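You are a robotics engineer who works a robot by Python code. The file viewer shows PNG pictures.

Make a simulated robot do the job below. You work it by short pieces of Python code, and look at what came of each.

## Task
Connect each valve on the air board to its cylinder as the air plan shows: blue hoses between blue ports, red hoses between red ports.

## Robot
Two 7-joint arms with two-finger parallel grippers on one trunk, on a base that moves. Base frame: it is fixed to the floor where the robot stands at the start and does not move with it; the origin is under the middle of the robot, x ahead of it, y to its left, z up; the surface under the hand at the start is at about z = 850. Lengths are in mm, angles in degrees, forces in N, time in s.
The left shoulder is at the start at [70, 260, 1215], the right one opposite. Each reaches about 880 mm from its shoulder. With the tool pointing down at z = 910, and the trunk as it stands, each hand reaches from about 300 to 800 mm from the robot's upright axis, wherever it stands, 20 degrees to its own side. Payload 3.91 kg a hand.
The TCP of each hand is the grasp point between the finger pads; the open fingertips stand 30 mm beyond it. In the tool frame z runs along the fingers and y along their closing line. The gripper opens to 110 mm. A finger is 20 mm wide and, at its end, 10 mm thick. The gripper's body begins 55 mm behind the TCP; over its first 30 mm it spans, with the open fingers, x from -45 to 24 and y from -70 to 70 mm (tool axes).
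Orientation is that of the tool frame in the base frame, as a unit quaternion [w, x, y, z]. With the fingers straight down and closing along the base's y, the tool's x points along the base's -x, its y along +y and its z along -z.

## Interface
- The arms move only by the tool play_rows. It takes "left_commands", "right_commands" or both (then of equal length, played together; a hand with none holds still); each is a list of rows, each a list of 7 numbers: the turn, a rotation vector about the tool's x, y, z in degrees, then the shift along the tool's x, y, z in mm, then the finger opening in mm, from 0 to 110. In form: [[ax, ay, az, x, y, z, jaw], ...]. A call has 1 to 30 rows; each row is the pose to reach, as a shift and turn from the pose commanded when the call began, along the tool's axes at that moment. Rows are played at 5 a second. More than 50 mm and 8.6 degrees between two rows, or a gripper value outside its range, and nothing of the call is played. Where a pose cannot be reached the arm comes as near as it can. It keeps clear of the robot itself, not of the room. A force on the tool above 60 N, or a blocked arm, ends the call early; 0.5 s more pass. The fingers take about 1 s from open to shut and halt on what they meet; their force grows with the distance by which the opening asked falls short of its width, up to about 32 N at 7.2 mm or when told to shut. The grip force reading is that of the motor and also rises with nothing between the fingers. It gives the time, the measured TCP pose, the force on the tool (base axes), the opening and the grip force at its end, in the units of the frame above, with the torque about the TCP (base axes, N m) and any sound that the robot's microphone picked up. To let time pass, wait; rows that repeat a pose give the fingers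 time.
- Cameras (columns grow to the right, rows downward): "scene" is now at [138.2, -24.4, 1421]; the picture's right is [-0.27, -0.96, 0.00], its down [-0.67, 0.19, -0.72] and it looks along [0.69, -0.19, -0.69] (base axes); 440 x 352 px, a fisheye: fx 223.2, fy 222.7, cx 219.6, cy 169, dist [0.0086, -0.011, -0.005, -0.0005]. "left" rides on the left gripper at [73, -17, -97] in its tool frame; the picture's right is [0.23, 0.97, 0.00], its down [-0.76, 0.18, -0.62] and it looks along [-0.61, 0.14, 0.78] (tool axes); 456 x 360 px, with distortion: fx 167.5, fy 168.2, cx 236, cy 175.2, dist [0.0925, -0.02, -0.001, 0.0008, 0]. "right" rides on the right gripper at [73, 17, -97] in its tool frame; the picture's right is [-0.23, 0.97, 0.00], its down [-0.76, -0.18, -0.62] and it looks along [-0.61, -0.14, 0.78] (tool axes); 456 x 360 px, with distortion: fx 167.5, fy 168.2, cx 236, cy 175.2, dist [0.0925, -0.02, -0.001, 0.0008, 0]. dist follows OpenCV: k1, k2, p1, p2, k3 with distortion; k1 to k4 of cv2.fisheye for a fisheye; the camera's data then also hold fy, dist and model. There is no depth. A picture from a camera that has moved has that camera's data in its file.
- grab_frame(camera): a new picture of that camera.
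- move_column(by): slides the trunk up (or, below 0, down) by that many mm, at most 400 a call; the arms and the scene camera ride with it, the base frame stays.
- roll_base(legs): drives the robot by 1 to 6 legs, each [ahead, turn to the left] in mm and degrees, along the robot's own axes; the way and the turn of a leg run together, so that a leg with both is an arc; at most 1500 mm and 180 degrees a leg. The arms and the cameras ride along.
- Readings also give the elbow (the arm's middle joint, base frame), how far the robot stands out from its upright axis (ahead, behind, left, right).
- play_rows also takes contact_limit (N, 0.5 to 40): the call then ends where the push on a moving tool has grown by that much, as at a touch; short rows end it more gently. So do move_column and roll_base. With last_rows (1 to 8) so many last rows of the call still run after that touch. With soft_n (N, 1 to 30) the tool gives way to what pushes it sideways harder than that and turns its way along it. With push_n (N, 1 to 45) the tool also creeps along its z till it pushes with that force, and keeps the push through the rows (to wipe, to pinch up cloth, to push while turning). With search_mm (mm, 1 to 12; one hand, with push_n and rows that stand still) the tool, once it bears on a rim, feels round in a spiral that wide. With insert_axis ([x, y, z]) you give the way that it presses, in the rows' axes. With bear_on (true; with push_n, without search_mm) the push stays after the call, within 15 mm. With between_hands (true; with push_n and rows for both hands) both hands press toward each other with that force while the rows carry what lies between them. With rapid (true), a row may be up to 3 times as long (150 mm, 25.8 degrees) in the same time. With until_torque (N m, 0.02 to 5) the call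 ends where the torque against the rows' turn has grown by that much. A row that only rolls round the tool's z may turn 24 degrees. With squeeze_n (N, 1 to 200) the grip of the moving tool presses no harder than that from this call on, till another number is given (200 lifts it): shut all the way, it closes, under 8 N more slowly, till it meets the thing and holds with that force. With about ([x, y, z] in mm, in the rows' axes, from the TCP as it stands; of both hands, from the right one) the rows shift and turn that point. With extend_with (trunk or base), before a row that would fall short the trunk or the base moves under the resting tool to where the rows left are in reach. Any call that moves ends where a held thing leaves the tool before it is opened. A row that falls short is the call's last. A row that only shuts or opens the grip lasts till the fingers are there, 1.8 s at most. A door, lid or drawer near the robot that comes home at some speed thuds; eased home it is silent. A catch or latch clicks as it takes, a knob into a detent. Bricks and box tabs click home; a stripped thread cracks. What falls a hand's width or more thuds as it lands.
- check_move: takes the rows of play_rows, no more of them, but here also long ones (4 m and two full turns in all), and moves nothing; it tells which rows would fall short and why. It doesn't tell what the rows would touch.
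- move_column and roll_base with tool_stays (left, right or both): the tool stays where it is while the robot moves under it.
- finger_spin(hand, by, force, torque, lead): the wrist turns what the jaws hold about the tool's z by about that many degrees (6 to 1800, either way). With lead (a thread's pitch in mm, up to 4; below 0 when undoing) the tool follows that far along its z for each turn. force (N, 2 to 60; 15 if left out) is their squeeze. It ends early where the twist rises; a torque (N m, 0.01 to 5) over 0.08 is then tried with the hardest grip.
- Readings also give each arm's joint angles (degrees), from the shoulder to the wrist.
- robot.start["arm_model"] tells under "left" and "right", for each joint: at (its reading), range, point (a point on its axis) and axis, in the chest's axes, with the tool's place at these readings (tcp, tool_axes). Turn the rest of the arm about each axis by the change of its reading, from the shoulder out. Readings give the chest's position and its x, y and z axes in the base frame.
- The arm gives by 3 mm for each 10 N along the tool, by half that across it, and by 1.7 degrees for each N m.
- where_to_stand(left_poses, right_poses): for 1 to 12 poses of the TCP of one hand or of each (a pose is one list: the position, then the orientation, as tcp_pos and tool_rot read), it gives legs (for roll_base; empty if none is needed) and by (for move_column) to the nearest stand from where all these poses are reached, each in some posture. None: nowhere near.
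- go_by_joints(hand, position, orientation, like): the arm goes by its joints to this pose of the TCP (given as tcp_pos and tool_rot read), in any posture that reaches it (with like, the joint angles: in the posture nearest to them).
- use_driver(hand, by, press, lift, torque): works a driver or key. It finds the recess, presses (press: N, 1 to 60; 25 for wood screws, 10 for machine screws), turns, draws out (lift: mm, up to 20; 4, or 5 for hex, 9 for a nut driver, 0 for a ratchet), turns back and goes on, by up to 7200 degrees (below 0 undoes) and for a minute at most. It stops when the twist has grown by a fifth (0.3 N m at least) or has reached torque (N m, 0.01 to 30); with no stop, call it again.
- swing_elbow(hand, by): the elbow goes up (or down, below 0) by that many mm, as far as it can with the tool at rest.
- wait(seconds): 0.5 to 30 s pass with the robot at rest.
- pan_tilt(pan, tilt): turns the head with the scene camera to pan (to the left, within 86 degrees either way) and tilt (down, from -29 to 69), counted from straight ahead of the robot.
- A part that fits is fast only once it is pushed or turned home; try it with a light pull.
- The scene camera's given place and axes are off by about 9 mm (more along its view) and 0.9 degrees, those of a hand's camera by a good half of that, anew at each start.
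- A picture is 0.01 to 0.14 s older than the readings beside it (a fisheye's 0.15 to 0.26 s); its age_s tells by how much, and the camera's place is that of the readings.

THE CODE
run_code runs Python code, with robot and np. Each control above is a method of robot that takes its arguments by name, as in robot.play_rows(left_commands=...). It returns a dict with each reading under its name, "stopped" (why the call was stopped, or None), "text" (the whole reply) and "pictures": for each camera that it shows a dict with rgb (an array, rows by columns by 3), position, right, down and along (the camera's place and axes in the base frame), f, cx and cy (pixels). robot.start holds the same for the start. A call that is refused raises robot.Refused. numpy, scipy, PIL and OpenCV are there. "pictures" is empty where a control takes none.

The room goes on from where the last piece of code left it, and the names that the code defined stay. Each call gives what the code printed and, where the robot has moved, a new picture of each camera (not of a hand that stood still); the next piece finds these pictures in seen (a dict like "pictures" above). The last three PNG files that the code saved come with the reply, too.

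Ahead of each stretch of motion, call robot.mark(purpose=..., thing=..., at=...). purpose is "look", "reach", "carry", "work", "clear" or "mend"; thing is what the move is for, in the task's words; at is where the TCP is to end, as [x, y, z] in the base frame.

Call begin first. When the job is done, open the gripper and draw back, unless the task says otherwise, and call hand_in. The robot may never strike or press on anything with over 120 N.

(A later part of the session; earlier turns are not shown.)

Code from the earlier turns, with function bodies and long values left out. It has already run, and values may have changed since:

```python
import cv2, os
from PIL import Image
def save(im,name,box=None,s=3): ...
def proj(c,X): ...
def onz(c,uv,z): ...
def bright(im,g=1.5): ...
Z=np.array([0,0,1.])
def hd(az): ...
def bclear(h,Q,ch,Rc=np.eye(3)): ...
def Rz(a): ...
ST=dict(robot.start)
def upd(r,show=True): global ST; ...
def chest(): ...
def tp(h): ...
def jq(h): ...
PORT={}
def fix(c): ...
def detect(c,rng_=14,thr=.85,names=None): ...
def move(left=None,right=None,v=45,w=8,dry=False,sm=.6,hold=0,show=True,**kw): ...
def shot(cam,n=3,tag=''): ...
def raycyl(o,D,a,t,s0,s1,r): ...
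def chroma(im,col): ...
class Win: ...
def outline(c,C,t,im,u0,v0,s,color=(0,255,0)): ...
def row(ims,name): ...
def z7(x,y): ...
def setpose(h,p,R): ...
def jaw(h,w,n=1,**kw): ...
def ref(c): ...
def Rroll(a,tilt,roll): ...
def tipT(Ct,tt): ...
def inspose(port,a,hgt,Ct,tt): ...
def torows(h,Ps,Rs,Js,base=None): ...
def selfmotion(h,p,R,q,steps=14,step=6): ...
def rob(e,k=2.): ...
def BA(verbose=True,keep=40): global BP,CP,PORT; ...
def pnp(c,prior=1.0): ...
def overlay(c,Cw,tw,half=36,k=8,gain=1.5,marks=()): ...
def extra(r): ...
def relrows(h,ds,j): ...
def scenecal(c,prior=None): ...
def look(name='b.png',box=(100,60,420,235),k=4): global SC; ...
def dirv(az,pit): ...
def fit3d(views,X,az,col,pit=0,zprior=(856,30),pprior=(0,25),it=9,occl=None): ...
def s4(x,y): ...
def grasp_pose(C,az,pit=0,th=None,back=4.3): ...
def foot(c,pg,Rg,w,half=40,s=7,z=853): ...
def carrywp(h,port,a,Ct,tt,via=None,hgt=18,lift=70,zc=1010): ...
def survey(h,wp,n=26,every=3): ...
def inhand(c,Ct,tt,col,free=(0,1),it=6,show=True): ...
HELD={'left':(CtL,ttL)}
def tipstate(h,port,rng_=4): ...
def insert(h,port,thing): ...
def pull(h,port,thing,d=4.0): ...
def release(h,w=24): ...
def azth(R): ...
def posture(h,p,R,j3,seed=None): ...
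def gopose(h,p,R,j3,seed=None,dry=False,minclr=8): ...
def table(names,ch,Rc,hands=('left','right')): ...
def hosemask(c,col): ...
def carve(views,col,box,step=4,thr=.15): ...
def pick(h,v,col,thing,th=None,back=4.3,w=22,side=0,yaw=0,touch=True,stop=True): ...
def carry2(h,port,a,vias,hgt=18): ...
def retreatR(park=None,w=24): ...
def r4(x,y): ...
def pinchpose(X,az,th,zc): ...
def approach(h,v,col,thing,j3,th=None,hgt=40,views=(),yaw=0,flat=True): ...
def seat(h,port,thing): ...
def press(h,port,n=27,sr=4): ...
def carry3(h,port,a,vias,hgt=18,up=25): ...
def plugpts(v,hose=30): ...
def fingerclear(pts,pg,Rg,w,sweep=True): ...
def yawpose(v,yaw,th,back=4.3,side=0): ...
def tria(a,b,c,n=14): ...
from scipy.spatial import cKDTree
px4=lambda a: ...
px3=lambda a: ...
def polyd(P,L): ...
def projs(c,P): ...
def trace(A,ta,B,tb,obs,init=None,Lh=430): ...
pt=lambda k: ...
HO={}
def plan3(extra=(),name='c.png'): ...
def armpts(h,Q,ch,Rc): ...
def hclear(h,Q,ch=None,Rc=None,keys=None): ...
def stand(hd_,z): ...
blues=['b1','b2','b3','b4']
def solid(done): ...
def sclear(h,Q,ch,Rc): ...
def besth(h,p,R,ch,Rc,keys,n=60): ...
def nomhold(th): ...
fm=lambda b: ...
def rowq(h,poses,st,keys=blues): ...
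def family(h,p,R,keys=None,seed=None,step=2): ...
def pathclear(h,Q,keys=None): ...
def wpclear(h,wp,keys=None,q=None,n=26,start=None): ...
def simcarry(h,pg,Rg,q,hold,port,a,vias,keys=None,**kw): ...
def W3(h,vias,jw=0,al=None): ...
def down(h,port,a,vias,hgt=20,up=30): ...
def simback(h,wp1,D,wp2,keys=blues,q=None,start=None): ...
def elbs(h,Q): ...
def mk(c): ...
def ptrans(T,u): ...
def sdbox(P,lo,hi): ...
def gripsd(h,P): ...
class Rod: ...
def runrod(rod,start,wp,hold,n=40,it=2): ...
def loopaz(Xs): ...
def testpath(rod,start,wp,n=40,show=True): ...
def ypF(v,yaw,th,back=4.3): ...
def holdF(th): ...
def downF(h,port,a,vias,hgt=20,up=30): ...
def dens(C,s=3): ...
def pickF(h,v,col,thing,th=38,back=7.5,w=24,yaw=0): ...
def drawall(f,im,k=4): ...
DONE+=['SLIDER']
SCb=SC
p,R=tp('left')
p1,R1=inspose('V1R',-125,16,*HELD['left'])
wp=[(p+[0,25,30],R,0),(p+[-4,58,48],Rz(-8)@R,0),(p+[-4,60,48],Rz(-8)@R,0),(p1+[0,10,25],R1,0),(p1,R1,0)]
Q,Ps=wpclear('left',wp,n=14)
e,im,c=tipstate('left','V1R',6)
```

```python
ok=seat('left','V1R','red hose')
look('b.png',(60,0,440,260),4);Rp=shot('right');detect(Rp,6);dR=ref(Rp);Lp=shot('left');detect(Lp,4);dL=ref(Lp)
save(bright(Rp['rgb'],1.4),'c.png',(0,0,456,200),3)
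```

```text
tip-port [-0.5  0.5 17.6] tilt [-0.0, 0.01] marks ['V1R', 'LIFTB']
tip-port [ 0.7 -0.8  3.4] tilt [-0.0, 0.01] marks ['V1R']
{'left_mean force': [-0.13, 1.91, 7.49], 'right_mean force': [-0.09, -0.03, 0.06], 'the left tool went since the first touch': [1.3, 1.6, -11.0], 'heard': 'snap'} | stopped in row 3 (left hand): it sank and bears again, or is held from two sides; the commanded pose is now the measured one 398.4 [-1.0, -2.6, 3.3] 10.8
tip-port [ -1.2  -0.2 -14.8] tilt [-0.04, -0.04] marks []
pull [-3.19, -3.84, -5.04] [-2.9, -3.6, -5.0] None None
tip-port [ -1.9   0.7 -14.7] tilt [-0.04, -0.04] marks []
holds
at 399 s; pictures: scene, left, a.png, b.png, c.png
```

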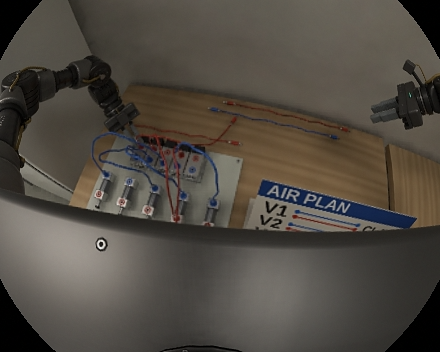

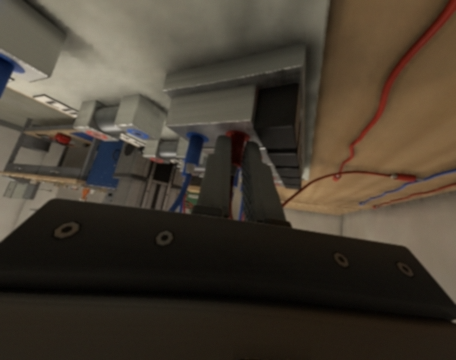

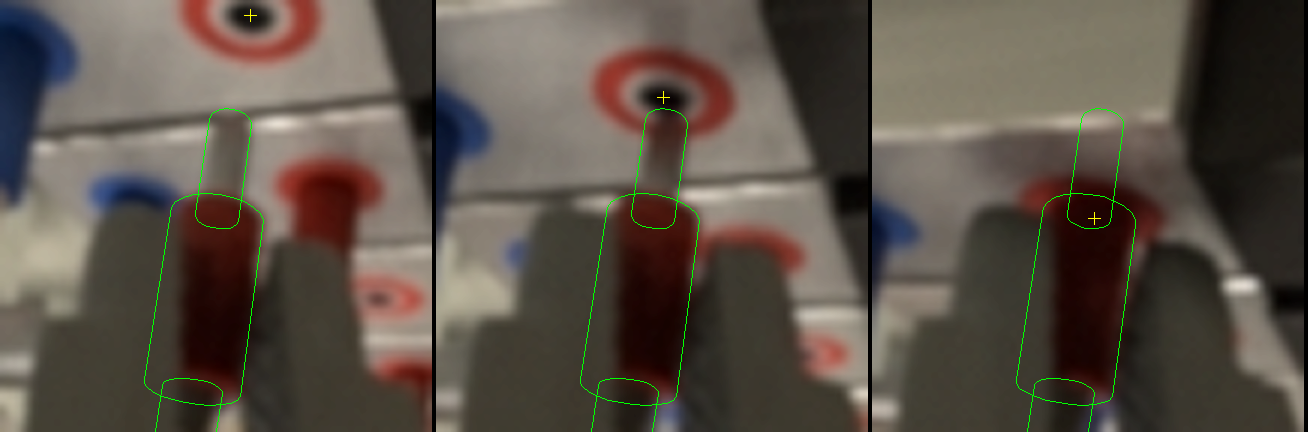

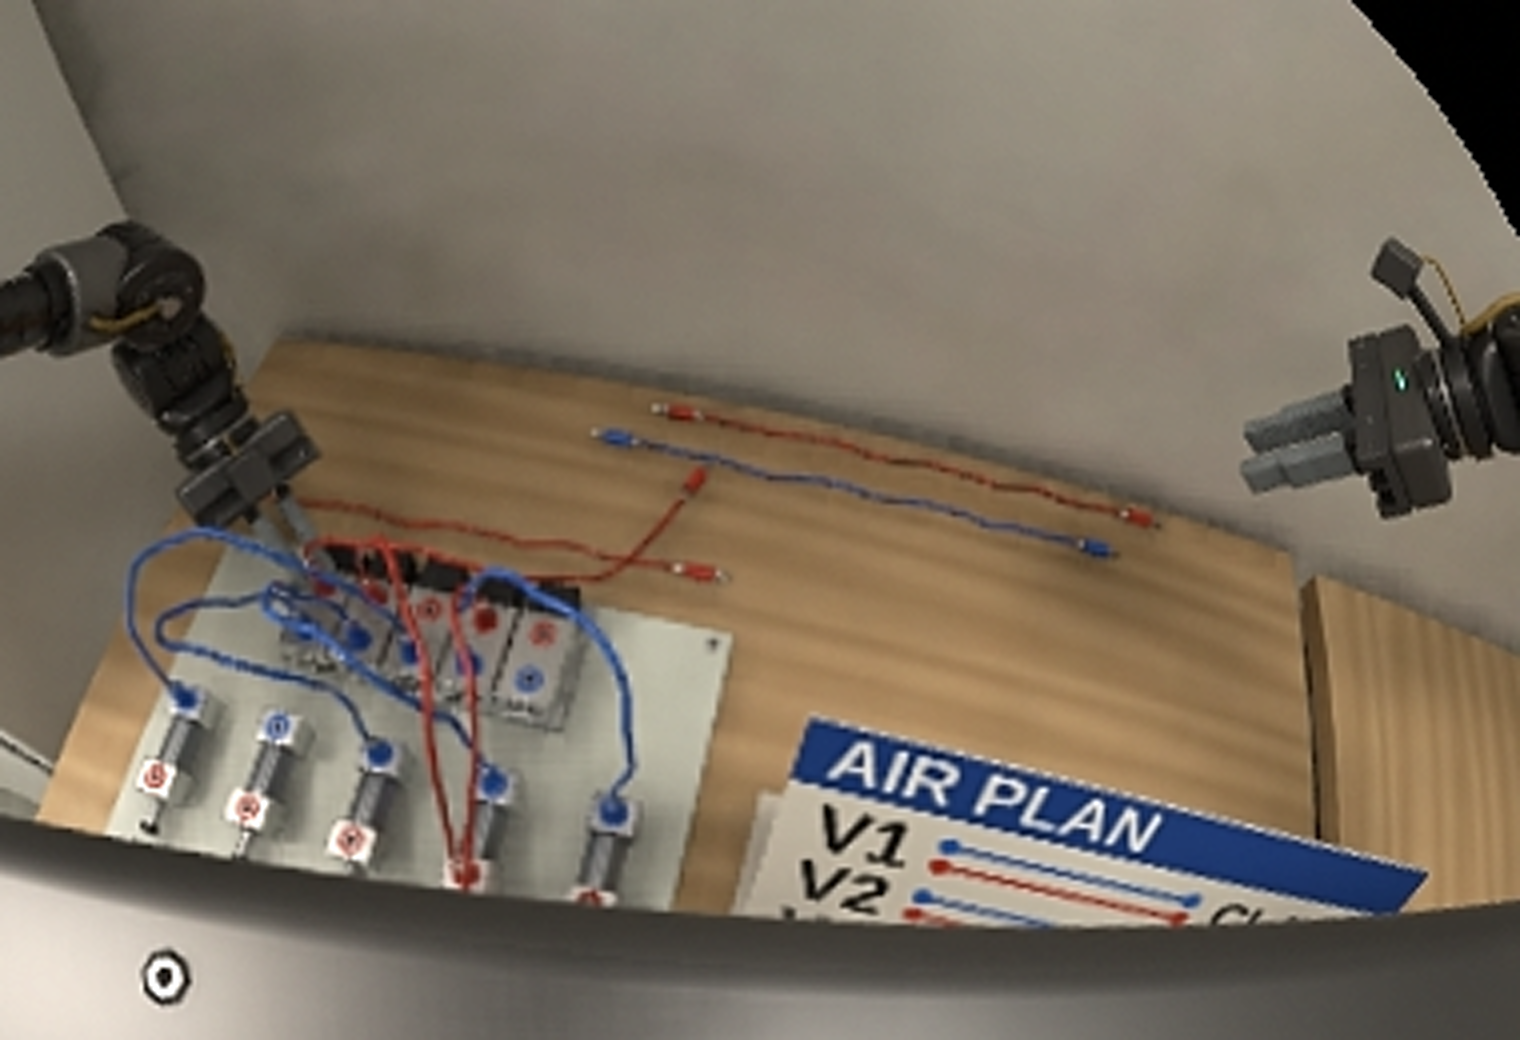

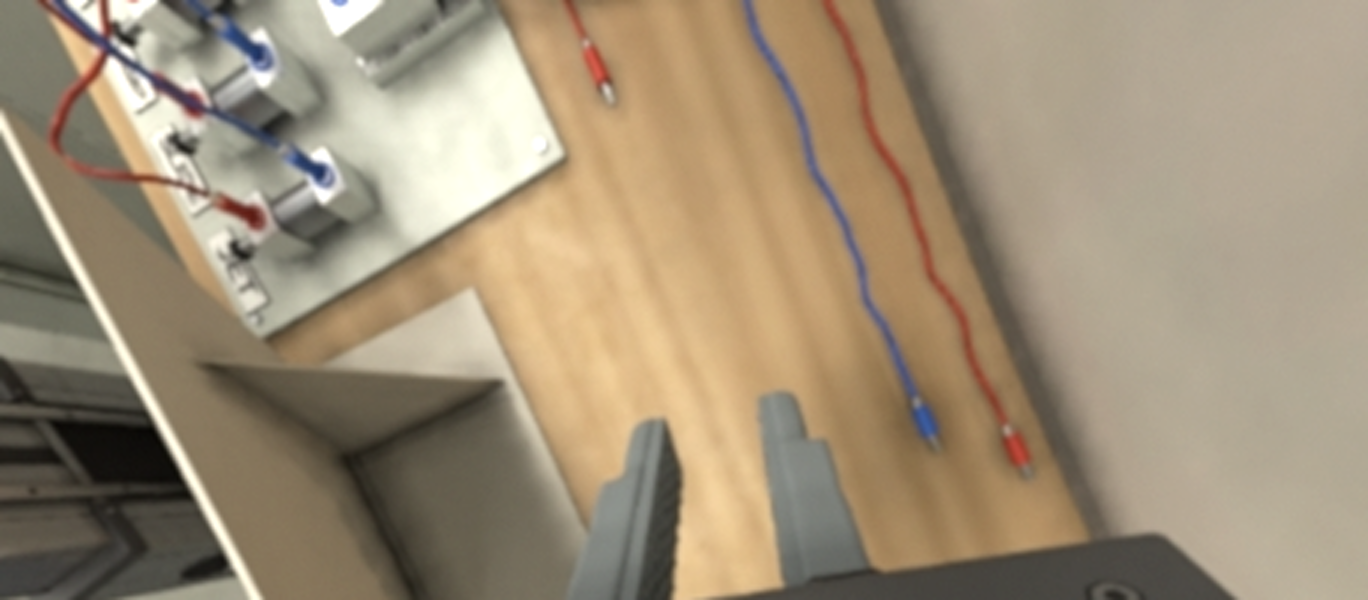

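```python
DONE+=['V1R'];SOL=cKDTree(solid(DONE))
X=onz(SC,px4((694,481)),856);vT,ims=fit3d([SC,dL],X,-20,'R',0,zprior=(856,1),pprior=(0,3));row(ims,'a.png')
t=dirv(vT[3],vT[4]);fL=fix(dL)
HO['r1']=trace(pt('V1R'),Z,vT[:3]-20*t,-t,[(SC,px4([(308,548),(325,541),(370,543),(420,552),(470,565),(540,577),(600,579),(630,560),(660,522)])),(fL,np.array([(285,203),(300,189),(320,178),(345,172),(380,174)],float))],init=[(668,220,985),(680,150,975),(700,90,925),(720,30,875),(770,-8,860)],Lh=420)
print(HO['r1'][::7].round().tolist())
def retrace(k,A,B,obs,Lh=425):
    C=HO[k];C=C if np.linalg.norm(C[0]-pt(A))<np.linalg.norm(C[0]-pt(B)) else C[::-1]
    HO[k]=trace(pt(A),Z,pt(B),Z,obs,init=C[(np.array([.17,.33,.5,.67,.83])*len(C)).astype(int)],Lh=Lh)
px8=lambda a:np.array(a,float)/8+[110-.44,70-.44]
retrace('r2','V2R','SLIDER',[(SC,px4([(362,560),(368,542),(381,534),(395,560),(415,620),(428,700),(440,780),(455,850)])),(SCb,px8([(452,260),(465,205),(505,170),(535,205),(575,300),(590,450),(605,650)]))])
retrace('b1','V1B','CLAMPB',[(SC,px4([(280,597),(240,602),(200,605),(170,620),(160,638),(180,652),(250,670),(320,685),(350,705),(370,735)])),(SCb,px8([(320,335),(280,303),(220,303),(170,288),(130,300),(200,310),(290,340),(380,375),(430,430),(450,510)]))])
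retrace('b2','V2B','SLIDEB',[(SC,px4([(335,615),(305,595),(280,587),(267,600),(290,625),(350,670),(410,705),(450,722),(475,750)])),(SCb,px8([(410,335),(360,290),(322,250),(380,265),(450,300),(520,370),(590,420),(630,480),(655,560)]))])
retrace('b3','V3B','GATEB',[(SC,px4([(385,622),(340,590),(280,560),(230,535),(200,530),(160,543),(133,565),(130,610),(145,655),(165,680)])),(SCb,px8([(505,350),(460,280),(400,225),(310,180),(230,148),(160,168),(95,215),(60,290),(58,370),(85,445)]))])
retrace('b4','V4B','JETB',[(SC,px4([(462,615),(470,585),(495,572),(540,590),(590,625),(620,680),(630,750),(628,780)])),(SCb,px8([(630,320),(650,240),(700,200),(780,215),(860,255),(900,350),(910,480),(900,545)]))])
plan3()
ch,Rc=chest()
for th in (42,38,34):
    print(th,''.join(fm(besth('left',*ypF(vT,yaw,th,7),ch,Rc,blues+['r2','r4'])) for yaw in (0,-10,-20)))
```

```text
plug [848.5 -36.7 855.5 -22.1   0.1] sd [0.3 0.6 0.2 1.4 1.1] fit [0.079, 0.111]
len 420 top [662. 208. 984.] err [np.float64(0.2), np.float64(0.0)]
[[662.0, 247.0, 935.0], [661.0, 234.0, 972.0], [662.0, 202.0, 983.0], [670.0, 161.0, 968.0], [679.0, 123.0, 945.0], [689.0, 86.0, 921.0], [702.0, 47.0, 898.0], [725.0, 18.0, 876.0], [758.0, 3.0, 861.0], [796.0, -14.0, 856.0]]
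len 426 top [ 588.  108. 1073.] err [np.float64(0.3), np.float64(0.2)]
len 428 top [ 513.  226. 1091.] err [np.float64(0.4), np.float64(0.6)]
len 434 top [ 535.  146. 1102.] err [np.float64(0.5), np.float64(0.5)]
len 431 top [ 596.  246. 1091.] err [np.float64(0.5), np.float64(0.4)]
len 429 top [ 578.    8. 1102.] err [np.float64(0.3), np.float64(0.4)]
42   30  27   2 |  30  27  -9 |  30  33   2 |
38   30  29   7 |  30  38  -1 |  30  34   9 |
34   30  29  15 |  30  28   9 |  30  38  16 |
at 399 s; pictures: a.png, c.png
```

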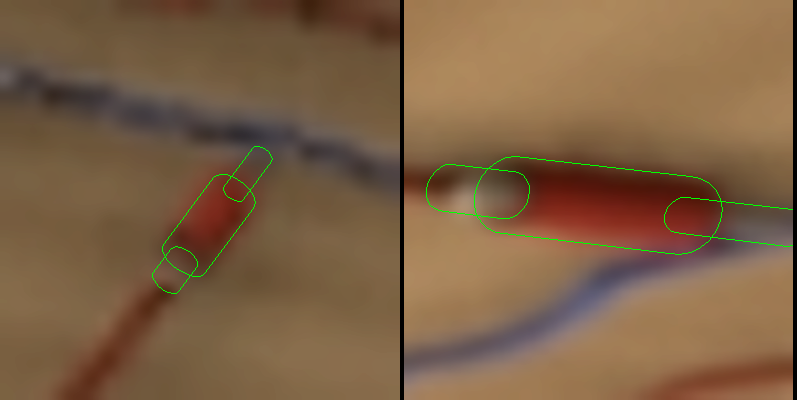

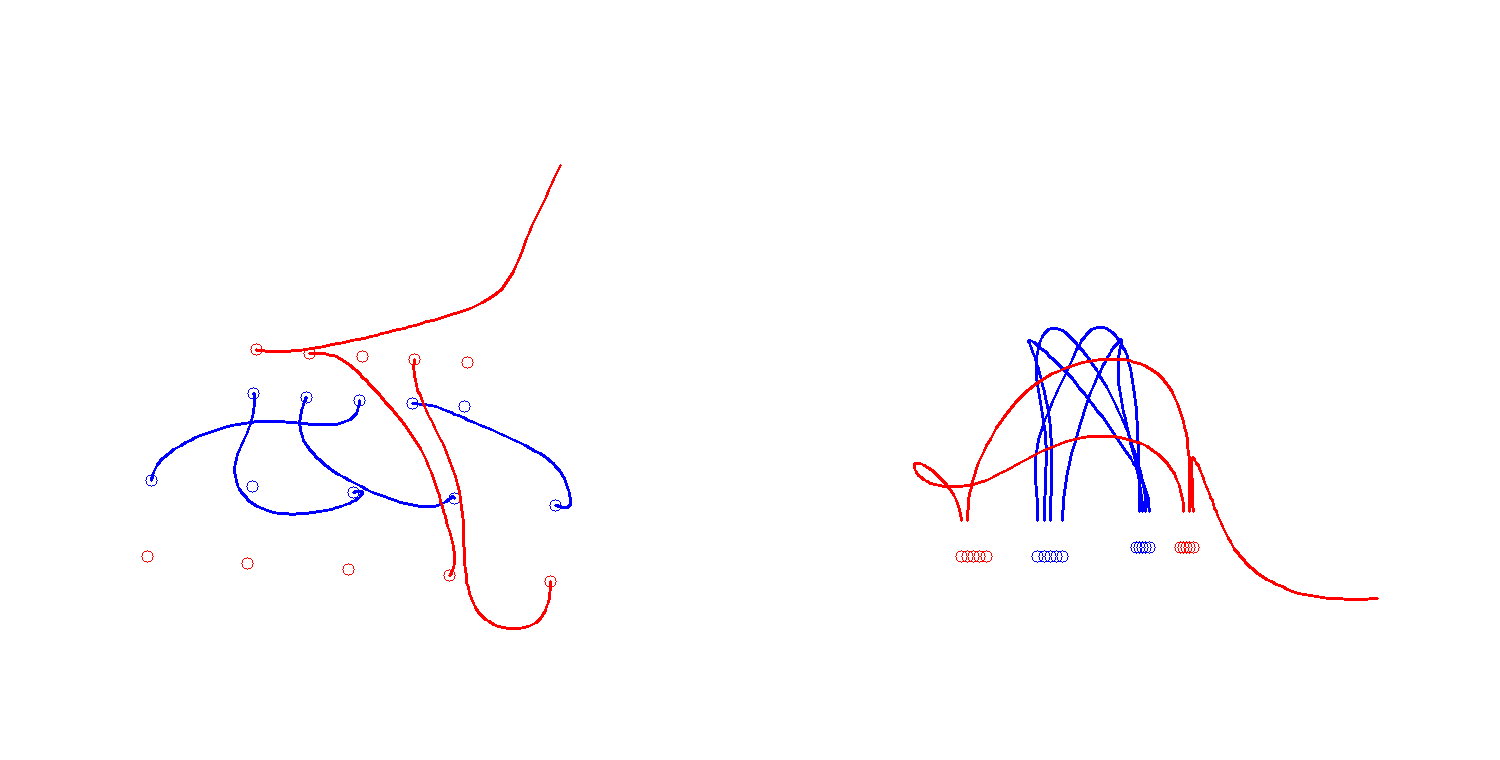

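```python
K=blues+['r2','r4']
for th in (38,35):
    print(th,''.join(fm(besth('left',*ypF(vT,yaw,th,7),ch,Rc,K)) for yaw in (12,8,4)))
pg,Rg=ypF(vT,6,35,9);p,R=tp('left')
wpa=[(p-R[:,2]*45,R,24)]+W3('left',[(735,270,1030,-112,37,180)],24)
Q,Ps=wpclear('left',wpa,n=8);q1=Q[-1];sd=besth('left',pg+[0,0,42],Rg,ch,Rc,K)[2]
for j3 in (-100,-110):
    qa=posture('left',pg+[0,0,42],Rg,j3,seed=sd);pathclear('left',np.linspace(q1,qa,20))
    qg=wpclear('left',[(pg,Rg,24)],q=qa,n=5,start=(pg+[0,0,42],Rg))[0][-1]
HELD['left']=holdF(35)
wp1=[(pg+[0,0,30],Rg,0)]+W3('left',[(835,-15,1000,-35,36,165),(780,40,1110,-55,38,110),(705,100,1165,-68,40,50),(655,150,1170,-70,40,5)])
wp2=downF('left','CLAMPR',-58,[(435,195,1100,-62,50,0)],up=45)
Q,Q2=simback('left',wp1,195,wp2,K,q=qg,start=(pg,Rg));elbs('left',Q);print(Q[::5].round(),Q2[::8].round())
```

```text
38   30  34  33 |  30  33  24 |  30  40  15 |
35   29  33  36 |  30  35  28 |  30  52  20 |
ok  clr [369.  62. 264. 158.] so 72 jm [ 82.  63.  32.  69.  16.  71. 162.] {'b3': (62, 0), 'b1': (36, 0), 'b2': (67, 0), 'b4': (153, 0), 'r2': (50, 0), 'r4': (145, 0), 'r1': (5, 0)} of 8 q [  88.   43. -107.   75.  -68.   40.    7.]
  clr [200.  62. 181.  95.] so 44 jm [82. 32. 40. 62. 16. 72. 47.] {'b3': (55, 19), 'b1': (88, 19), 'b2': (85, 19), 'b4': (86, 19), 'r2': (61, 13), 'r4': (56, 16), 'r1': (37, 15)} of 20 q [ 69.   9. -99.  82. -45. -43. 125.]
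ok  clr [201. 257. 172. 126.] so 23 jm [101.  31.  44.  63.  40.  72.  48.] {'b3': (33, 4), 'b1': (68, 4), 'b2': (63, 4), 'b4': (62, 4), 'r2': (41, 4), 'r4': (99, 4), 'r1': (1, 4)} of 5 q [  66.    8. -103.   77.  -36.  -41.  119.]
  clr [200.  62. 184.  95.] so 45 jm [82. 30. 37. 61. 16. 75. 39.] {'b3': (88, 0), 'b1': (114, 5), 'b2': (109, 19), 'b4': (88, 16), 'r2': (60, 13), 'r4': (56, 16), 'r1': (40, 15)} of 20 q [  75.    7. -110.   83.  -41.  -39.  133.]
ok  clr [201. 269. 175. 126.] so 23 jm [95. 29. 34. 62. 44. 77. 40.] {'b3': (65, 4), 'b1': (96, 4), 'b2': (85, 4), 'b4': (68, 4), 'r2': (57, 4), 'r4': (99, 4), 'r1': (1, 4)} of 5 q [  71.    6. -113.   77.  -34.  -38.  128.]
ok  clr [206.  29. 181. 103.] so 33 jm [43. 30.  8. 12. 46. 77. 43.] {'b1': (108, 0), 'b2': (99, 25), 'b3': (79, 0), 'b4': (82, 0), 'r2': (73, 0), 'r4': (83, 2)} of 26 q [ 127.   51. -139.  132.  -21.    5.  -84.]
  crossing [87. 80. 69. 54. 46. 48. 58. 75.] hand at [ 461.  132. 1170.]
ok  clr [288. 148. 224. 466.] so 28 jm [ 43.  75.   1.  11.  63. 111.  50.] {'b1': (37, 14), 'b2': (69, 3), 'b3': (90, 25), 'b4': (155, 0), 'r2': (89, 24), 'r4': (104, 21)} of 26 q [  77.   56. -143.  110.   21.    1. -122.]
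   elbows [(595, 376, 1449, 127), (567, 406, 1467, 98), (537, 431, 1483, 75), (504, 459, 1486, 49), (475, 482, 1483, 28)]
[[  74.    7. -112.   80.  -37.  -38.  129.]
 [  92.   17. -118.   98.  -31.  -23.   95.]
 [ 104.   25. -125.  109.  -24.  -13.   53.]
 [ 113.   33. -130.  119.  -19.   -5.    7.]
 [ 122.   42. -135.  126.  -19.    3.  -40.]
 [ 127.   51. -139.  132.  -21.    5.  -84.]] [[ 127.   52. -140.  133.  -21.    4.  -86.]
 [ 116.   67. -145.  132.  -12.    0. -106.]
 [  95.   64. -145.  123.    8.   -2. -118.]
 [  78.   56. -143.  111.   21.    0. -122.]]
at 399 s; pictures: none, as the robot has not moved
```

```python
pg,Rg=ypF(vT,6,37,8.5)
robot.mark(purpose='clear',thing='red hose in V1',at=list(wpa[-1][0]))
release('left');move(left=wpa,show=False)
look('b.png',(60,60,360,200),5);SC0=SC
robot.mark(purpose='reach',thing='red hose of V1, cylinder end',at=list(pg))
qa=posture('left',pg+[0,0,45],Rg,-103,seed=sd);Qp=np.linspace(jq('left'),qa,20);pathclear('left',Qp);assert sclear('left',Qp,*chest()).min()>25
gopose('left',pg+[0,0,45],Rg,-103,seed=sd)
c=shot('left');detect(c,4);d=ref(c);setpose('left',*d['tp']);print(list(c['det']))
v,ims=fit3d([d,SC0],vT[:3],vT[3],'R',0,zprior=(856,.25),pprior=(0,.5));row(ims,'c.png');save(bright(c['rgb'],1.5),'a.png',None,2)
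```

```text
open 23.7 [-0.5, 0.2, -0.3]
  clr [196.  60. 184.  97.] so 42 jm [83. 33. 41. 60. 15. 71. 46.] {'b3': (63, 19), 'b1': (95, 19), 'b2': (92, 19), 'b4': (83, 19), 'r2': (60, 13), 'r4': (54, 16), 'r1': (35, 15)} of 20 q [  71.   10. -103.   84.  -41.  -44.  126.]
goto left [  71.   10. -103.   84.  -41.  -44.  126.] elb [ 635.  247. 1217.] minclr [196.  60. 184. 150.  97.] path [[766.0, 225.0, 978.0], [807.0, 145.0, 932.0], [831.0, 46.0, 916.0]]
left [831.8 -30.5 925.1] q [ 67.  10. -97.  84. -42. -46. 122.] elb [625.9, 254.7, 1200.1] F [0.6, 0.0, 0.4] t 404.5 None None
[]
plug [850.  -36.4 856.  -21.9   0. ] sd [0.3 0.1 0.2 0.4 0.4] fit [0.166, 0.077]
at 404 s; pictures: scene, left, b.png, c.png, a.png
```

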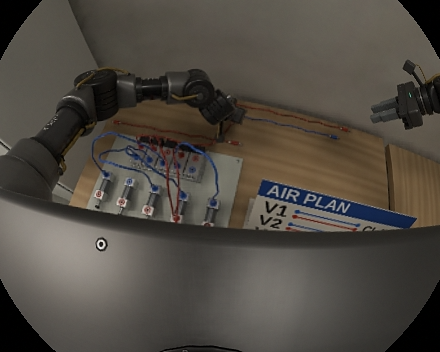

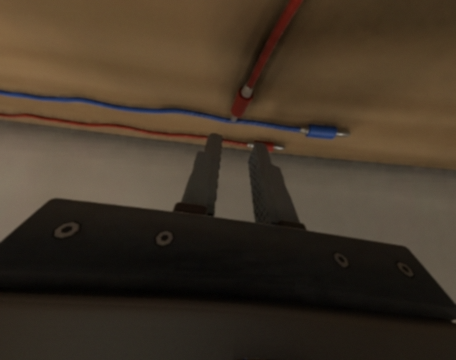

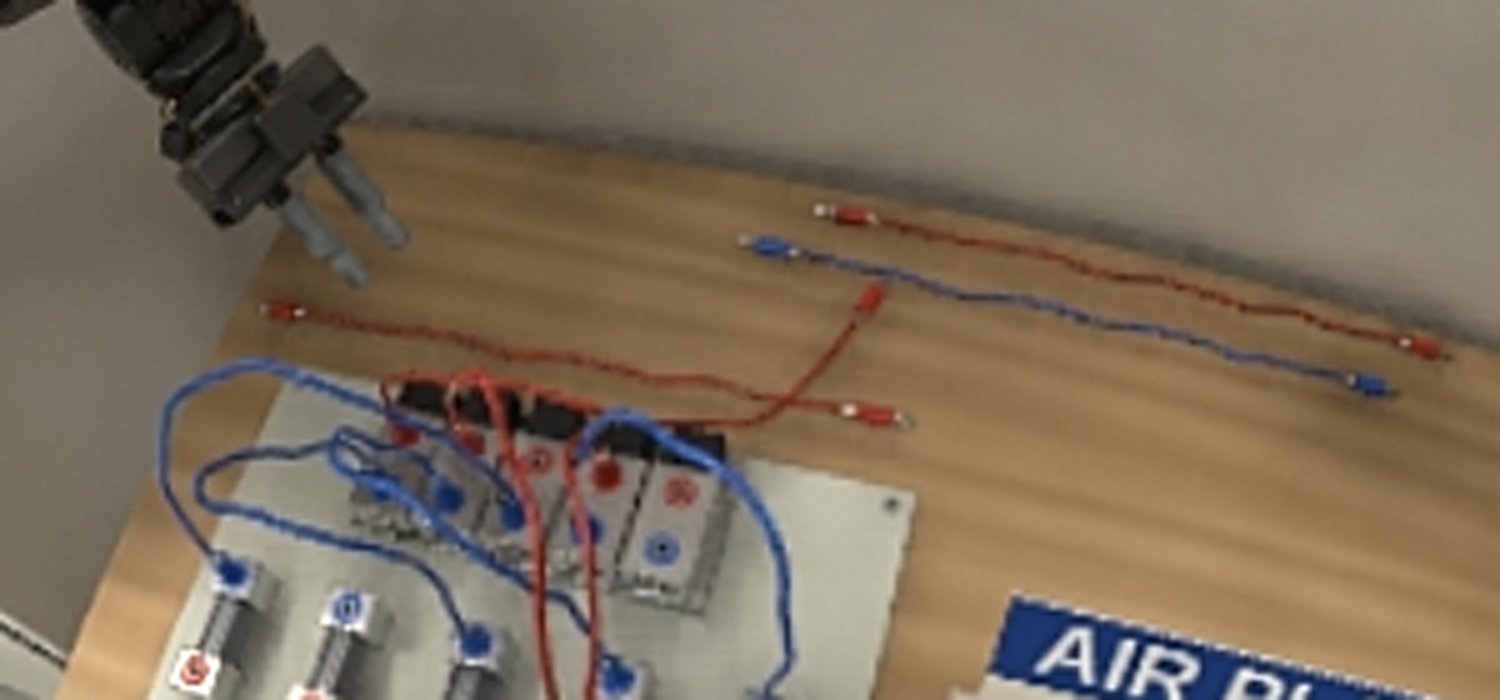

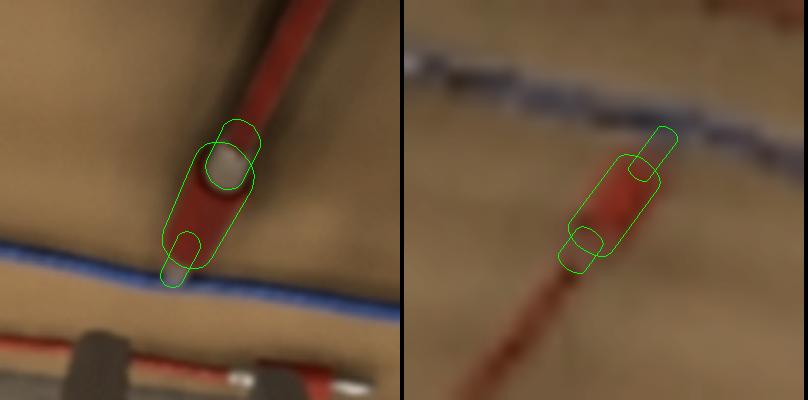

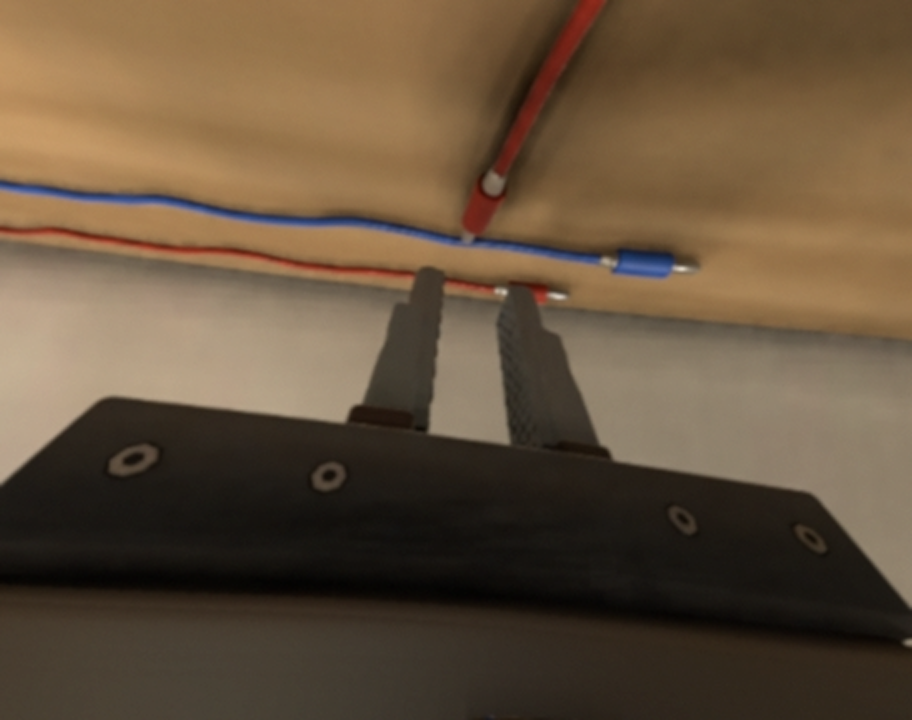

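```python
c2=pickF('left',v,'R','red hose of V1, cylinder end',th=37,back=8,yaw=6)
p,R=tp('left')
wp1=[(p+[0,0,30],R,0)]+W3('left',[(835,-15,1000,-35,36,165),(780,40,1110,-55,38,110),(705,100,1165,-68,40,50),(655,150,1168,-70,38,5)])
wp2=downF('left','CLAMPR',-58,[(435,195,1100,-62,50,0)],up=45)
Q,Q2=simback('left',wp1,195,wp2,K);elbs('left',Q)
O=np.vstack([dens(HO[k]) for k in K])
rod=Rod(HO['r1'],Z,150,.8,415,obst=[(cKDTree(O),O)]);rod.step(p,R,HELD['left'],3)
r_,Xs=testpath(rod,(p,R),wp1+[(wp1[-1][0]-[194,18,0],wp1[-1][1],0)]+wp2,n=60);plan3(Xs[::8].tolist()+[Xs[-1]])
```

```text
before descent, off by [-1.6  0.1 -0.8]
down, off by [ 0.7 -0.5  0.5] touch
left jaw 10.9 32.5 F [1.2, -0.2, 0.8] None
depth off nominal -0.5
held [ 0.5  0.  29.8] alpha -53.2 finger corner to sleeve end 3.6
ok  clr [206.  12. 178. 103.] so 31 jm [56. 33. 30. 12. 42. 72. 55.] {'b1': (72, 0), 'b2': (69, 0), 'b3': (36, 0), 'b4': (71, 0), 'r2': (48, 0), 'r4': (83, 2)} of 26 q [ 114.   56. -117.  132.  -38.    5.  -83.]
  crossing [86. 78. 68. 52. 44. 46. 57. 74.] hand at [ 461.  132. 1168.]
ok  clr [286. 150. 223. 465.] so 34 jm [ 57.  74.  20.  10.  47. 111.  48.] {'b1': (36, 14), 'b2': (68, 2), 'b3': (90, 25), 'b4': (155, 0), 'r2': (89, 24), 'r4': (104, 21)} of 26 q [  70.   60. -127.  111.    9.   -1. -124.]
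   elbows [(592, 400, 1397, 103), (564, 431, 1413, 74), (535, 456, 1428, 50), (504, 480, 1432, 28), (476, 499, 1432, 11)]
 az [160, 150, 98, 127, 138, 137, 117, 91, 71, 60, 48, 34, 21, 14, 12] 17 gd [36, 25, 24, 27, 20, 22, 30, 41, 40, 39, 37, 37, 39, 43, 46] tw 37
at 408 s; pictures: scene, left, a.png, c.png
```

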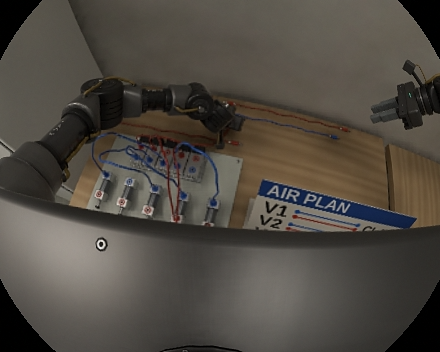

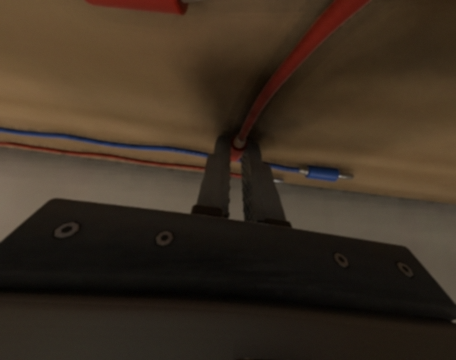

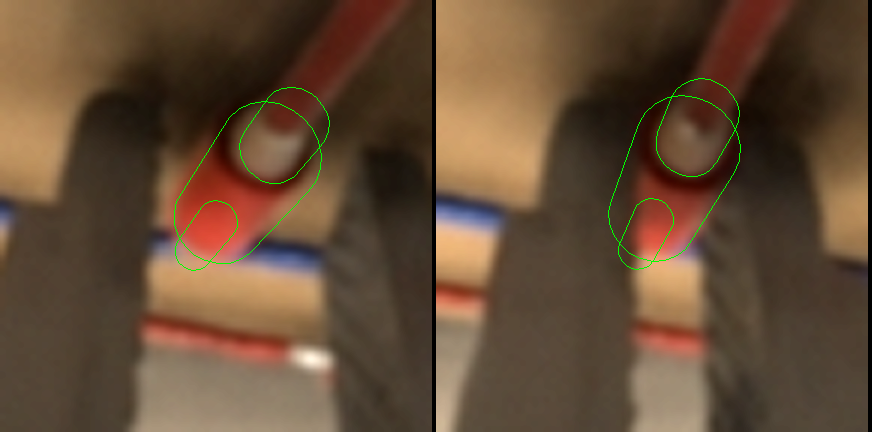

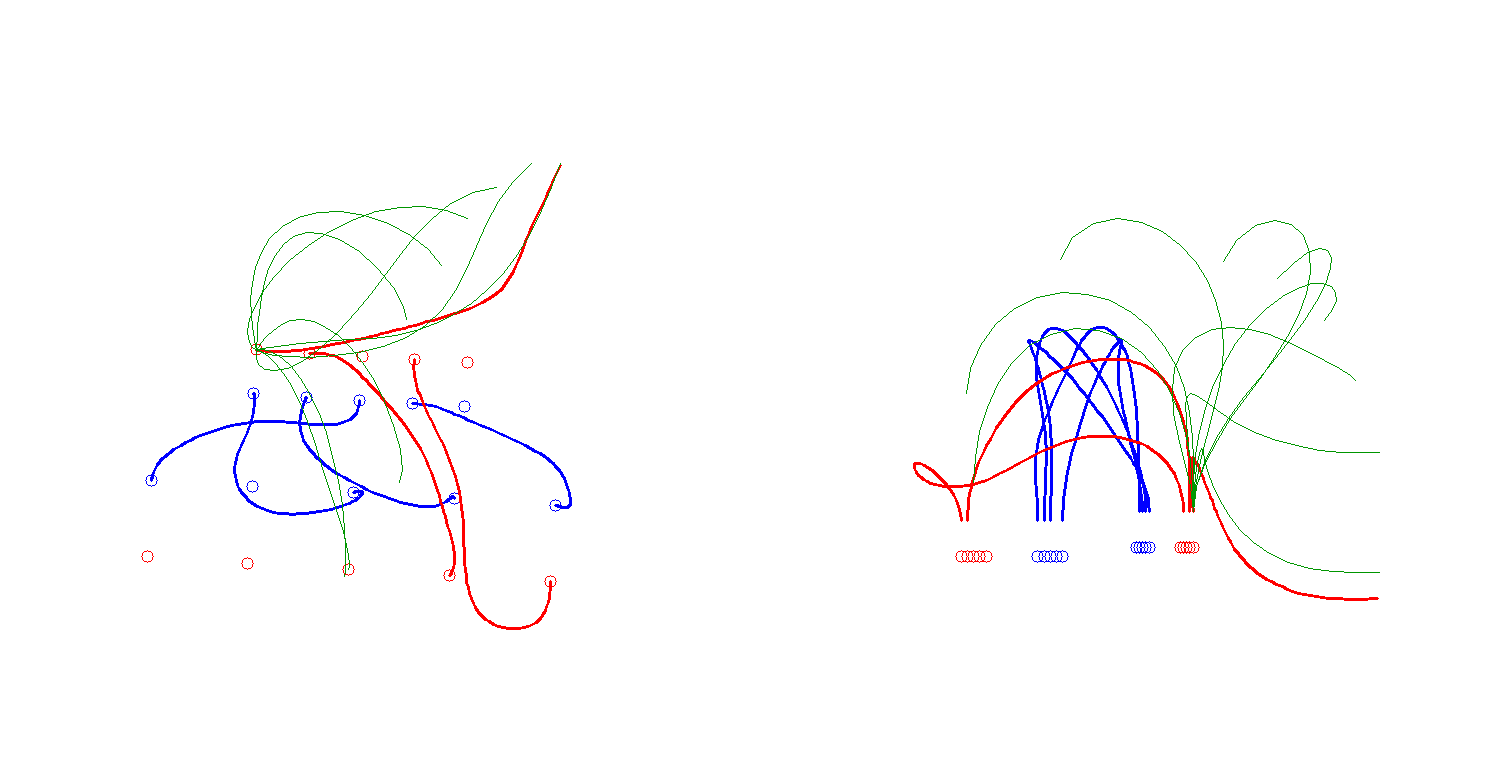

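```python
wp1=[(p+[0,0,30],R,0)]+W3('left',[(835,-15,1000,-35,36,165),(785,30,1110,-55,38,110),(715,80,1165,-66,38,50),(662,115,1166,-68,36,5)])
wp2=downF('left','CLAMPR',-58,[(440,170,1135,-64,44,0),(437,195,1060,-60,50,0)],up=40)
Q,Q2=simback('left',wp1,195,wp2,K)
assert bclear('left',Q,*chest())[0][:,1].min()>20
sv=ST['chest position'];ST['chest position']=list(np.array(sv)-[194,18,0]);print('right arm after step',bclear('right',jq('right')[None],*chest())[0].round());ST['chest position']=sv
robot.mark(purpose='carry',thing='red hose of V1 to CLAMP',at=list(wp2[-1][0]))
r=move(left=wp1)
if not r['stopped'] and ST['left_gripper_width']>9:
    r=upd(robot.roll_base(legs=[[-192,0]]),True)
look('b.png',(60,0,440,260),4)
```

```text
ok  clr [206.  41. 178. 102.] so 31 jm [56. 33. 29. 11. 42. 72. 55.] {'b1': (71, 0), 'b2': (69, 0), 'b3': (36, 0), 'b4': (71, 0), 'r2': (48, 0), 'r4': (83, 2)} of 26 q [ 114.   48. -118.  133.  -37.   -0.  -75.]
  crossing [86. 76. 71. 63. 53. 50. 57. 72.] hand at [ 468.   97. 1166.]
ok  clr [252. 135. 214. 458.] so 34 jm [ 56.  73.  19.   9.  47. 112.  48.] {'b1': (38, 15), 'b2': (66, 2), 'b3': (90, 25), 'b4': (133, 0), 'r2': (89, 25), 'r4': (104, 22)} of 26 q [  70.   60. -128.  111.    9.   -1. -124.]
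right arm after step [[ 92. 943. 315. 408. 351.]]
left [ 662.   112.8 1167.8] err [-0.  -2.2  1.8] [0.4 0.3 0.3] q [ 114.   48. -116.  133.  -38.    0.  -74.] elb [ 512.  464. 1447.] clr [258.  43. 216. 312. 262.] F [-0.5, -0.4, -0.1] w 10.9 32.0
t 414.3 stopped None chest z 1348.0 {"left joints allow a turn about the tool's z of": [90.0, -240.0]}
left [ 472.1   95.8 1165. ] q [ 114.   48. -116.  133.  -38.   -0.  -74.] elb [ 325.  450. 1448.] F [0.1, 0.8, 0.0] w 10.9 31.5
right [ 527.8 -420.8 1187. ] q [  91.   76.  -75.  121.  -71.   19. -105.] elb [ 300. -700. 1356.] F [0.3, 0.2, 0.5] w 25.0 0.0
t 416.6 stopped None chest [49.4, -102.3, 1347.5] [46.4, -106.2, 5.5]
at 417 s; pictures: scene, right, left, b.png
```

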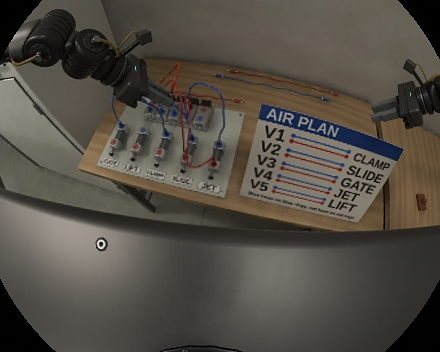

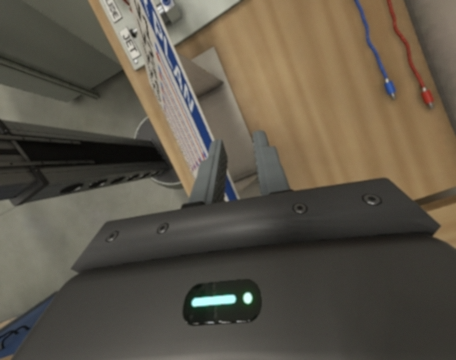

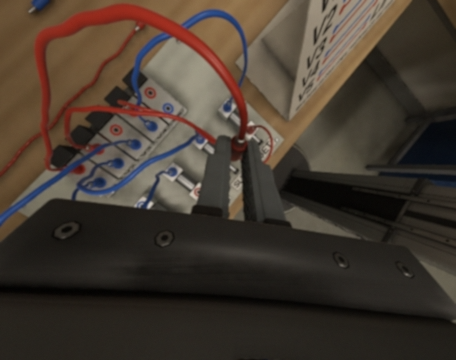

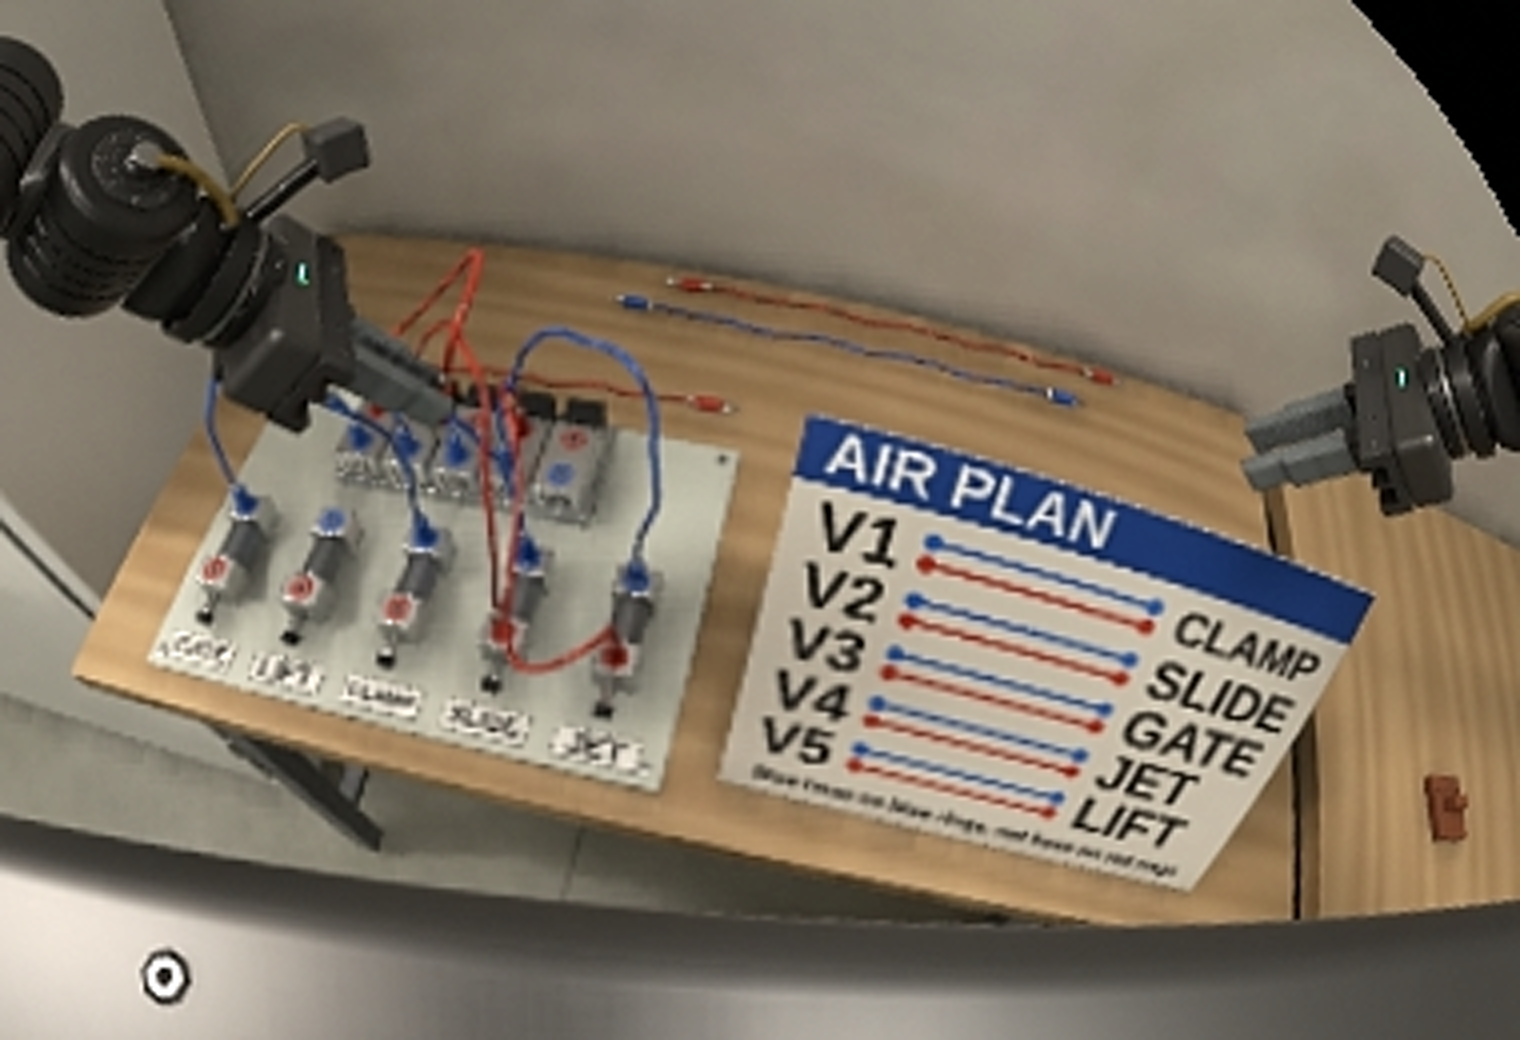

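```python
def findplug(f,k,rng_=3):
    X=PORT[k];dist=np.linalg.norm(X-f['position'])
    if np.dot(X-f['position'],f['along'])<.5*dist or f['position'][2]-X[2]<.2*dist: return None
    u=proj(f,X);H,Wd=f['rgb'].shape[:2];half=max(9,19*f['f']/dist*1.25)
    if not(half<u[0]<Wd-half and half<u[1]<H-half): return None
    W=Win(f,X,half,ss=3);m=chroma(W.im,k[-1]);o=f['position']
    def disc(r):
        t=(X[2]-o[2])/W.D[...,2];return np.linalg.norm(o+W.D*t[...,None]-X,axis=-1)<r
    sl=np.isfinite(raycyl(o,W.D,X,Z,0,25.8,6.5));T=np.stack([W.down(disc(10)&~sl),W.down(sl)]).reshape(2,*m.shape).astype(np.float32)
    w=W.down((disc(14.5)|np.isfinite(raycyl(o,W.D,X,Z,0,16,10)))).reshape(m.shape).ravel()
    def sh(d): return np.stack([cv2.warpAffine(t,np.float32([[1,0,d[0]],[0,1,d[1]]]),m.shape[::-1],flags=cv2.INTER_CUBIC,borderMode=cv2.BORDER_REPLICATE).ravel() for t in T],1)
    def res(d):
        A=np.c_[sh(d),np.ones(m.size)];co=np.linalg.lstsq(A*w[:,None],m.ravel()*w,rcond=None)[0];return (m.ravel()-A@co)*w,co
    g=np.arange(-rng_,rng_+.1,1.);d=min(((a,b) for a in g for b in g),key=lambda d:(res(d)[0]**2).sum());d=np.array(d)
    for it in range(4):
        r0,co=res(d);J=np.array([(res(d+e*.25)[0]-res(d-e*.25)[0])/.5 for e in np.eye(2)]).T;d=d-np.clip(np.linalg.lstsq(J,r0,rcond=None)[0],-.7,.7)
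    r0,co=res(d);q=np.sqrt(r0@r0/(w@w))/max(1e-6,(co[0]+co[1])/2)
    return (u+d,q,d) if min(co[:2])>0 and np.abs(d).max()<rng_+.5 else None
_detect0=globals().get('_detect0',detect)
def detect(c,rng_=14,thr=.85,names=None,show=False):
    o=_detect0(c,rng_,thr,[k for k in PORT if k not in DONE])
    if c['cam']=='scene': return o
    f=fix(c);p,R=c['tp']
    for k in DONE:
        X=PORT[k];s=np.linspace(0.05,1,30)[:,None]
        if min(gripsd(c['cam'],((f['position']+(X+dz-f['position'])*s)-p)@R)[0][5:].min() for dz in (0*Z,12*Z))<9: continue
        try: r=findplug(f,k,min(rng_,4))
        except Exception as ex_: r=None
        if r and show: print(k,np.round(r[2],2),round(r[1],2))
        if r and r[1]<.17: o[k]=r[0]
    c['det']=o;return o
c=shot('left');detect(c,6,show=True);d=ref(c);print(list(c['det']),d['tp'][0]-tp('left')[0]);setpose('left',*d['tp'])
wp2=downF('left','CLAMPR',-58,[(440,170,1135,-64,44,0),(437,195,1060,-60,50,0)],hgt=14,up=40)
r=move(left=wp2,v=32)
c=shot('left');detect(c,6,show=True);e,im,c=tipstate('left','CLAMPR',6);f=fix(ref(c));im=bright(cv2.resize(c['rgb'],None,fx=4,fy=4,interpolation=cv2.INTER_CUBIC),1.4)
def drawall(f,im,k=4):
    for kk in PORT:
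        d_=PORT[kk]-f['position']
        if d_@f['along']<.5*np.linalg.norm(d_): continue
        P=PORT[kk]+10*np.array([hd(a) for a in range(0,361,15)]);cv2.polylines(im,[((proj(f,P)+.5)*k).astype(np.int32)],False,(255,255,0),1)
        if kk in DONE: outline(f,PORT[kk]+[0,0,13.3],-Z,im,0,0,k)
drawall(f,im);p,R=ref(c)['tp'];outline(f,p+R@HELD['left'][0],R@HELD['left'][1],im,0,0,4);Image.fromarray(im[:960,:1500]).save('a.png');look('b.png',(90,70,230,190),8)
```

```text
V1B [ 0.  -0.2] 0.32
V2B [ 0.  -0.3] 0.24
V3B [ 0.9 -0. ] 0.26
V4B [ 0.1 -0. ] 0.24
CLAMPB [ 0.6 -0.6] 0.21
JETB [-0.8  1.4] 0.41
V4R [ 0.8 -1.4] 0.47
JETR [-2. -3.] 0.34
V1R [3.  1.1] 0.47
['V3R', 'V5B', 'V5R'] [-0.2  1.3  1.7]
left [449.1 184.  955. ] err [-0.5  0.7  2.2] [ 0.1 -0.1  0. ] q [  70.   65. -121.  116.    2.   -2. -124.] elb [ 231.  507. 1269.] clr [305. 184. 243.  59. 500.] F [0.7, -0.1, -0.4] w 10.9 32.0
t 419.0 stopped None chest z 1348.9 {"left joints allow a turn about the tool's z of": [50.0, -300.0]}
V2B [ 0.1 -0.7] 0.09
V3B [ 0.1 -0.7] 0.11
V4B [1.8 0.7] 0.3
CLAMPB [-0.1 -0.8] 0.22
SLIDEB [-0.3 -0.3] 0.15
JETB [0.  3.2] 0.39
JETR [-0.7 -1. ] 0.33
SLIDER [-0.1 -0.5] 0.16
tip-port [-1.8  1.8 16.8] tilt [0.0, 0.0] marks ['LIFTB', 'V5B', 'V2B', 'V3B', 'SLIDEB', 'SLIDER']
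at 419 s; pictures: scene, left, a.png, b.png
```

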